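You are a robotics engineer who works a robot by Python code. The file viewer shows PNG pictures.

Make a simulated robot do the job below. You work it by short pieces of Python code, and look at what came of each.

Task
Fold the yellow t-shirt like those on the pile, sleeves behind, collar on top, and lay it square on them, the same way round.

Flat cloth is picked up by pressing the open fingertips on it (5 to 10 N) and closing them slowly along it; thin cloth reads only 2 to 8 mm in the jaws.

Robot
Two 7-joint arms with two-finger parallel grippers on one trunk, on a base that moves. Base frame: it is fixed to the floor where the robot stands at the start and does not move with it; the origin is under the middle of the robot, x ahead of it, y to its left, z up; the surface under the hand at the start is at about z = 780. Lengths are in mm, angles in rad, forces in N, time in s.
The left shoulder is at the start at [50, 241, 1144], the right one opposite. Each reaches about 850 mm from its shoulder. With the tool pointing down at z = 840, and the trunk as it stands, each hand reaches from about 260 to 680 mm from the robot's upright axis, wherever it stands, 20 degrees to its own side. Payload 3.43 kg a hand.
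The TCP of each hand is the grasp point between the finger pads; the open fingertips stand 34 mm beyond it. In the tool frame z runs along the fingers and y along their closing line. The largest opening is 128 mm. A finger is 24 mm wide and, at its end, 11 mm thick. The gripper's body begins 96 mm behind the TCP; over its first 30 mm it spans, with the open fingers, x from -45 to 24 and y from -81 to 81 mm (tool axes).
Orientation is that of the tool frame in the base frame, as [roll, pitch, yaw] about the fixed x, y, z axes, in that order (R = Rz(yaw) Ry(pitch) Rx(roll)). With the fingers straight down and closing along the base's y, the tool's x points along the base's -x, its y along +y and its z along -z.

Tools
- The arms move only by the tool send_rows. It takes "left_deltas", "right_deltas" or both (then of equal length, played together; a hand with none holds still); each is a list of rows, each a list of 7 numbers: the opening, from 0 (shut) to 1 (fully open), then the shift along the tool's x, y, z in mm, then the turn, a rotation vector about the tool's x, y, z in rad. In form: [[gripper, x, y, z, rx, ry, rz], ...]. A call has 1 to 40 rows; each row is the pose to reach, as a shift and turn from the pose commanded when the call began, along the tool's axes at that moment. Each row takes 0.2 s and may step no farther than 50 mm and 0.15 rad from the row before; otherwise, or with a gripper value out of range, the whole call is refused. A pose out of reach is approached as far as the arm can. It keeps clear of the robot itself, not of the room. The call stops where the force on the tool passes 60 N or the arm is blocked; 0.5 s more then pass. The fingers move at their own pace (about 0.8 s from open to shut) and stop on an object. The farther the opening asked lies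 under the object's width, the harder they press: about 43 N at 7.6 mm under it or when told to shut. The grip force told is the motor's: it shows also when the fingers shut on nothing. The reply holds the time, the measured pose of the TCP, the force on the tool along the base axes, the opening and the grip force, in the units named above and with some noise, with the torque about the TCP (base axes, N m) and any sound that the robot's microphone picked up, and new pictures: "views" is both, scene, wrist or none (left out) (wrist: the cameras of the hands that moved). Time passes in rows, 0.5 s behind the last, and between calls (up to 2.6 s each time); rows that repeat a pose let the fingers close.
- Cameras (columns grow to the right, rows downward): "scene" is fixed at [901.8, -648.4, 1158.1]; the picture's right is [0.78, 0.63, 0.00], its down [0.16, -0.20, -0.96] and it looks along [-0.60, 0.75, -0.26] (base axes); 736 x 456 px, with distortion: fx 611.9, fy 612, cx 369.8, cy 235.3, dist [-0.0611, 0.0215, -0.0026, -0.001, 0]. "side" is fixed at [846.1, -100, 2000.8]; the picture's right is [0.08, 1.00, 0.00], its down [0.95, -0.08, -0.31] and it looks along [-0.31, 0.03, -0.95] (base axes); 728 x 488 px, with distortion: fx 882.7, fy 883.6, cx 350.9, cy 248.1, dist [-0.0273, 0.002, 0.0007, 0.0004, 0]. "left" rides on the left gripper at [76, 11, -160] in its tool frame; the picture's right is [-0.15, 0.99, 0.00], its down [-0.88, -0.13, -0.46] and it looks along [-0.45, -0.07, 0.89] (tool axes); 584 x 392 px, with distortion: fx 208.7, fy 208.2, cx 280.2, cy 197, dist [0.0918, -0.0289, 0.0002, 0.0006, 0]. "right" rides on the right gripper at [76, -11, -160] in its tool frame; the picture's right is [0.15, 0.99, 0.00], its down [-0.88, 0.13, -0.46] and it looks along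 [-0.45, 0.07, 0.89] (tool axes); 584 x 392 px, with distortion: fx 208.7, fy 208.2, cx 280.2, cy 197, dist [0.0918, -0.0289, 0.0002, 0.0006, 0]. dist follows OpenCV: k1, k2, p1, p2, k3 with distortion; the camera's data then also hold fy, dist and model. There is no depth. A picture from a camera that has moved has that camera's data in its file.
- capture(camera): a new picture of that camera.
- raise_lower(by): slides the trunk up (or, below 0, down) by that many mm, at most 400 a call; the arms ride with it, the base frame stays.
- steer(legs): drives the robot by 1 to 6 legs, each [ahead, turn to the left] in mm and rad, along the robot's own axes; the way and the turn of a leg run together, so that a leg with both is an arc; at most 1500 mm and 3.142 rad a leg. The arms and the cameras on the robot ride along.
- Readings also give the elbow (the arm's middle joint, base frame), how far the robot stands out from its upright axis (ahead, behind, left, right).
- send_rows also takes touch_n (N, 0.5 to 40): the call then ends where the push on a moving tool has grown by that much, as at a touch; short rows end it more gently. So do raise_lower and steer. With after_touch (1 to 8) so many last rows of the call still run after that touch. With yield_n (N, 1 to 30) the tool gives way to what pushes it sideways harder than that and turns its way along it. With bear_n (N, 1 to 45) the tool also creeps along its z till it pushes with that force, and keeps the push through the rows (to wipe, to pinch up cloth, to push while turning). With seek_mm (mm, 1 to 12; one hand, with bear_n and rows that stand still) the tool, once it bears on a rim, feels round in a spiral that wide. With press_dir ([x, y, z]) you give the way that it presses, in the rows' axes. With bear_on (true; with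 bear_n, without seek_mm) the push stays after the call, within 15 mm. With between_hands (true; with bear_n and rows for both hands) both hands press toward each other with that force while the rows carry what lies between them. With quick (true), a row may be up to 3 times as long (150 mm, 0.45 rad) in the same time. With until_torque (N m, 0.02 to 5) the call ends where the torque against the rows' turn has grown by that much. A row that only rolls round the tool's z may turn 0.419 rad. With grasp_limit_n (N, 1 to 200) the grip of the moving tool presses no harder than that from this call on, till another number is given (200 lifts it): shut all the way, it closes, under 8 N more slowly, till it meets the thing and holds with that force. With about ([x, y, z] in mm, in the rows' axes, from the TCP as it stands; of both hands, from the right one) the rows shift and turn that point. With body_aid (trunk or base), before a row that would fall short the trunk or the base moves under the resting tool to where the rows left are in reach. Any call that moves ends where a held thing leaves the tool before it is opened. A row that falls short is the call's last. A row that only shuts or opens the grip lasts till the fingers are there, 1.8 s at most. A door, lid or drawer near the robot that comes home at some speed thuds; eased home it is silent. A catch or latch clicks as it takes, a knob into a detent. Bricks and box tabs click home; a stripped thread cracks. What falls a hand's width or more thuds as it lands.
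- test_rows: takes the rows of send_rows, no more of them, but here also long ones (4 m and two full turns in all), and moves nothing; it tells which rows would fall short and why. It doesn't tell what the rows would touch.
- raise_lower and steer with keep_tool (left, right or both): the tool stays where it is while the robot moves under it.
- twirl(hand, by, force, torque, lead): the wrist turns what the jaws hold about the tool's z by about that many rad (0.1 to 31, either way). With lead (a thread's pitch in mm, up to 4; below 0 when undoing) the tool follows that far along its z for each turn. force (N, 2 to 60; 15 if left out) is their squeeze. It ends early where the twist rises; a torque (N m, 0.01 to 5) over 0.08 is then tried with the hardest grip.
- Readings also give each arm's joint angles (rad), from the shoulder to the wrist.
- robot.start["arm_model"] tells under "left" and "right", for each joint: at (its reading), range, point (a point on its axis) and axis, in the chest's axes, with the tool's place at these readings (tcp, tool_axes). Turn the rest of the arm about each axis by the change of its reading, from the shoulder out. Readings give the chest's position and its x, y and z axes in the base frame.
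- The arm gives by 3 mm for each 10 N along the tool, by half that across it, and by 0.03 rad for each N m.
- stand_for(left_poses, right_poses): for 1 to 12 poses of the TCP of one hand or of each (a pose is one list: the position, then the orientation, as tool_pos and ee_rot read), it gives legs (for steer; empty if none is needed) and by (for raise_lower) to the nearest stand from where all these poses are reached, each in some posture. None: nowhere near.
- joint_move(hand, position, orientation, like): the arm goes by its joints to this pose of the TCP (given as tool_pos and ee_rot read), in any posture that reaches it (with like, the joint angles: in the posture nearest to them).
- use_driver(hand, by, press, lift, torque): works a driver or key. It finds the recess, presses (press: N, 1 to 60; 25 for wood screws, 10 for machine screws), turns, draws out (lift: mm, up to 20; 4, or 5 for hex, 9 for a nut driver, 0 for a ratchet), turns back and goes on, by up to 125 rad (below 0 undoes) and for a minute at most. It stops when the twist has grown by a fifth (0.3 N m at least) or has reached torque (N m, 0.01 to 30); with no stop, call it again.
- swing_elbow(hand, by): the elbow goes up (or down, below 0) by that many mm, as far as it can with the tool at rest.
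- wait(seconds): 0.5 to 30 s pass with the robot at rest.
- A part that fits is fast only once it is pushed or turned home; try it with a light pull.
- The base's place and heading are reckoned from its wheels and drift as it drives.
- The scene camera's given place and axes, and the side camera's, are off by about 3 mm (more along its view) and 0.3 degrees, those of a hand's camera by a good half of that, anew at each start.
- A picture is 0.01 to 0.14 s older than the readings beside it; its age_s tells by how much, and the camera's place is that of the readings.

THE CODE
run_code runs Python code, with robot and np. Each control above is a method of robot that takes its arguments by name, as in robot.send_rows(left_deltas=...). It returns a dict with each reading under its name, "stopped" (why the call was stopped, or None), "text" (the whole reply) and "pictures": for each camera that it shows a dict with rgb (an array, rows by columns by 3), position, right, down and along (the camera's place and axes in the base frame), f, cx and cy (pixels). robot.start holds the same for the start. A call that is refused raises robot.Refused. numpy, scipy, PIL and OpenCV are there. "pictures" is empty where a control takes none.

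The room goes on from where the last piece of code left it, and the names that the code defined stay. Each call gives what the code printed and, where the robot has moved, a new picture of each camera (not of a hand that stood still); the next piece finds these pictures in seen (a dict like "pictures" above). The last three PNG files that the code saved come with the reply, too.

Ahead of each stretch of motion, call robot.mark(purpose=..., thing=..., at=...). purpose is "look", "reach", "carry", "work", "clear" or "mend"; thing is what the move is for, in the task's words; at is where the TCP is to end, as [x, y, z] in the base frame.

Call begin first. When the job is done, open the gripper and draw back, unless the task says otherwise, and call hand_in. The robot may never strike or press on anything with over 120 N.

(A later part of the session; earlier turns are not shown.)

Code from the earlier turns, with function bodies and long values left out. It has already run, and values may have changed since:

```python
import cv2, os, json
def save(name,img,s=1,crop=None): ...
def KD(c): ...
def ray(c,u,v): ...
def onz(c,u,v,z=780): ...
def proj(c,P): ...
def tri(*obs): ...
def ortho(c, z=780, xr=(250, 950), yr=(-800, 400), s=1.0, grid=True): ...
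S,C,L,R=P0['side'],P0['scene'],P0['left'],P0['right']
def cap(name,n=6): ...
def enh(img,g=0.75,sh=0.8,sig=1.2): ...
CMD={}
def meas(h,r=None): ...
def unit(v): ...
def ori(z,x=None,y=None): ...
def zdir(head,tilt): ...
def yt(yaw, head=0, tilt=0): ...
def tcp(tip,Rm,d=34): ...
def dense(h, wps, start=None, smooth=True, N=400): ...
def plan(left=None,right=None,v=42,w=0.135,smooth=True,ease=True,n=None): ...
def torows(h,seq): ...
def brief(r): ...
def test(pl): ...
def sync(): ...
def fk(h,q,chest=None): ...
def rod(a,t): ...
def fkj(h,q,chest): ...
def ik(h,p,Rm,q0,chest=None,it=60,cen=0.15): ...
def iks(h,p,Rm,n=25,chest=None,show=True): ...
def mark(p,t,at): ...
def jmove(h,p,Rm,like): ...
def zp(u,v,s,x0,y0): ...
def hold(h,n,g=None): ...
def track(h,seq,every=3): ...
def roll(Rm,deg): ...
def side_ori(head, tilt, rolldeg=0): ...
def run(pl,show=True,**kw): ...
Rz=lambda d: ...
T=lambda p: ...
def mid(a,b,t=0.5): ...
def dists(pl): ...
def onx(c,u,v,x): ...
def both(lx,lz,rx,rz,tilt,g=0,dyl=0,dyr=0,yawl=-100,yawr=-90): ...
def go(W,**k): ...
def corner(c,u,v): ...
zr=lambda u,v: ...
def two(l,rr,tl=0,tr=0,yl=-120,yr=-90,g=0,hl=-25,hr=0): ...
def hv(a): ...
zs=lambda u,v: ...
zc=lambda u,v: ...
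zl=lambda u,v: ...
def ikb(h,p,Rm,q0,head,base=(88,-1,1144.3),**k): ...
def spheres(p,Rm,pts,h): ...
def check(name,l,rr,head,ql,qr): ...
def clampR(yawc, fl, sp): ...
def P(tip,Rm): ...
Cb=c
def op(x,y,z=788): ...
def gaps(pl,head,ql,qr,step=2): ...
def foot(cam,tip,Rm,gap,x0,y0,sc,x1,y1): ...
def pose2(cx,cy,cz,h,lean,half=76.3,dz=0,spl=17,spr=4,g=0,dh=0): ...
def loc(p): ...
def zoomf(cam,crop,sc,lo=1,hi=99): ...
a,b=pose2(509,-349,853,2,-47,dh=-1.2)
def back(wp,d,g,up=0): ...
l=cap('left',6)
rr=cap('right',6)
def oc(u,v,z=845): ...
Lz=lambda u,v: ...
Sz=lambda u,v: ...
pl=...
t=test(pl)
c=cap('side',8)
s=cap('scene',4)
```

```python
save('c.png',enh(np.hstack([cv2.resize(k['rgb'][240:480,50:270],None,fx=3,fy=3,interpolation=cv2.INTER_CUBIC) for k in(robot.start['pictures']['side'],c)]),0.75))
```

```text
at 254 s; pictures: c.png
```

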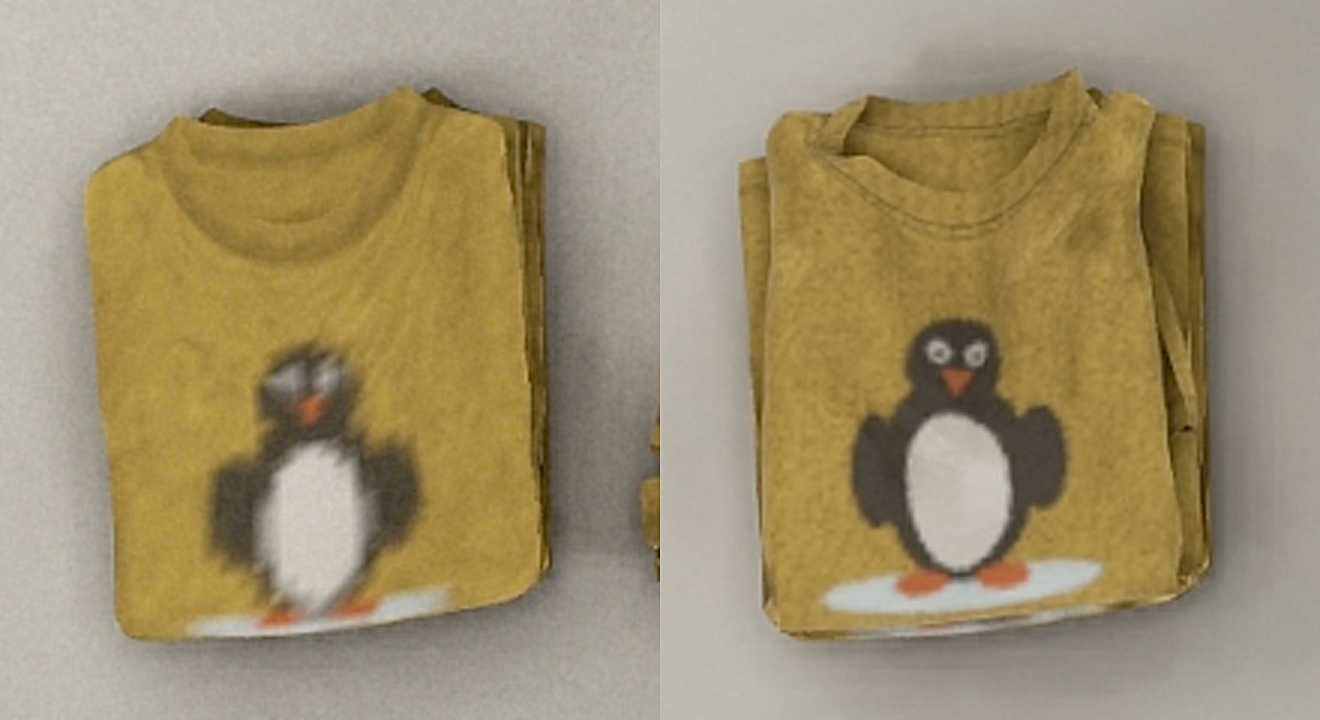

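Request:
hand_in()

```text
Handed in.
```

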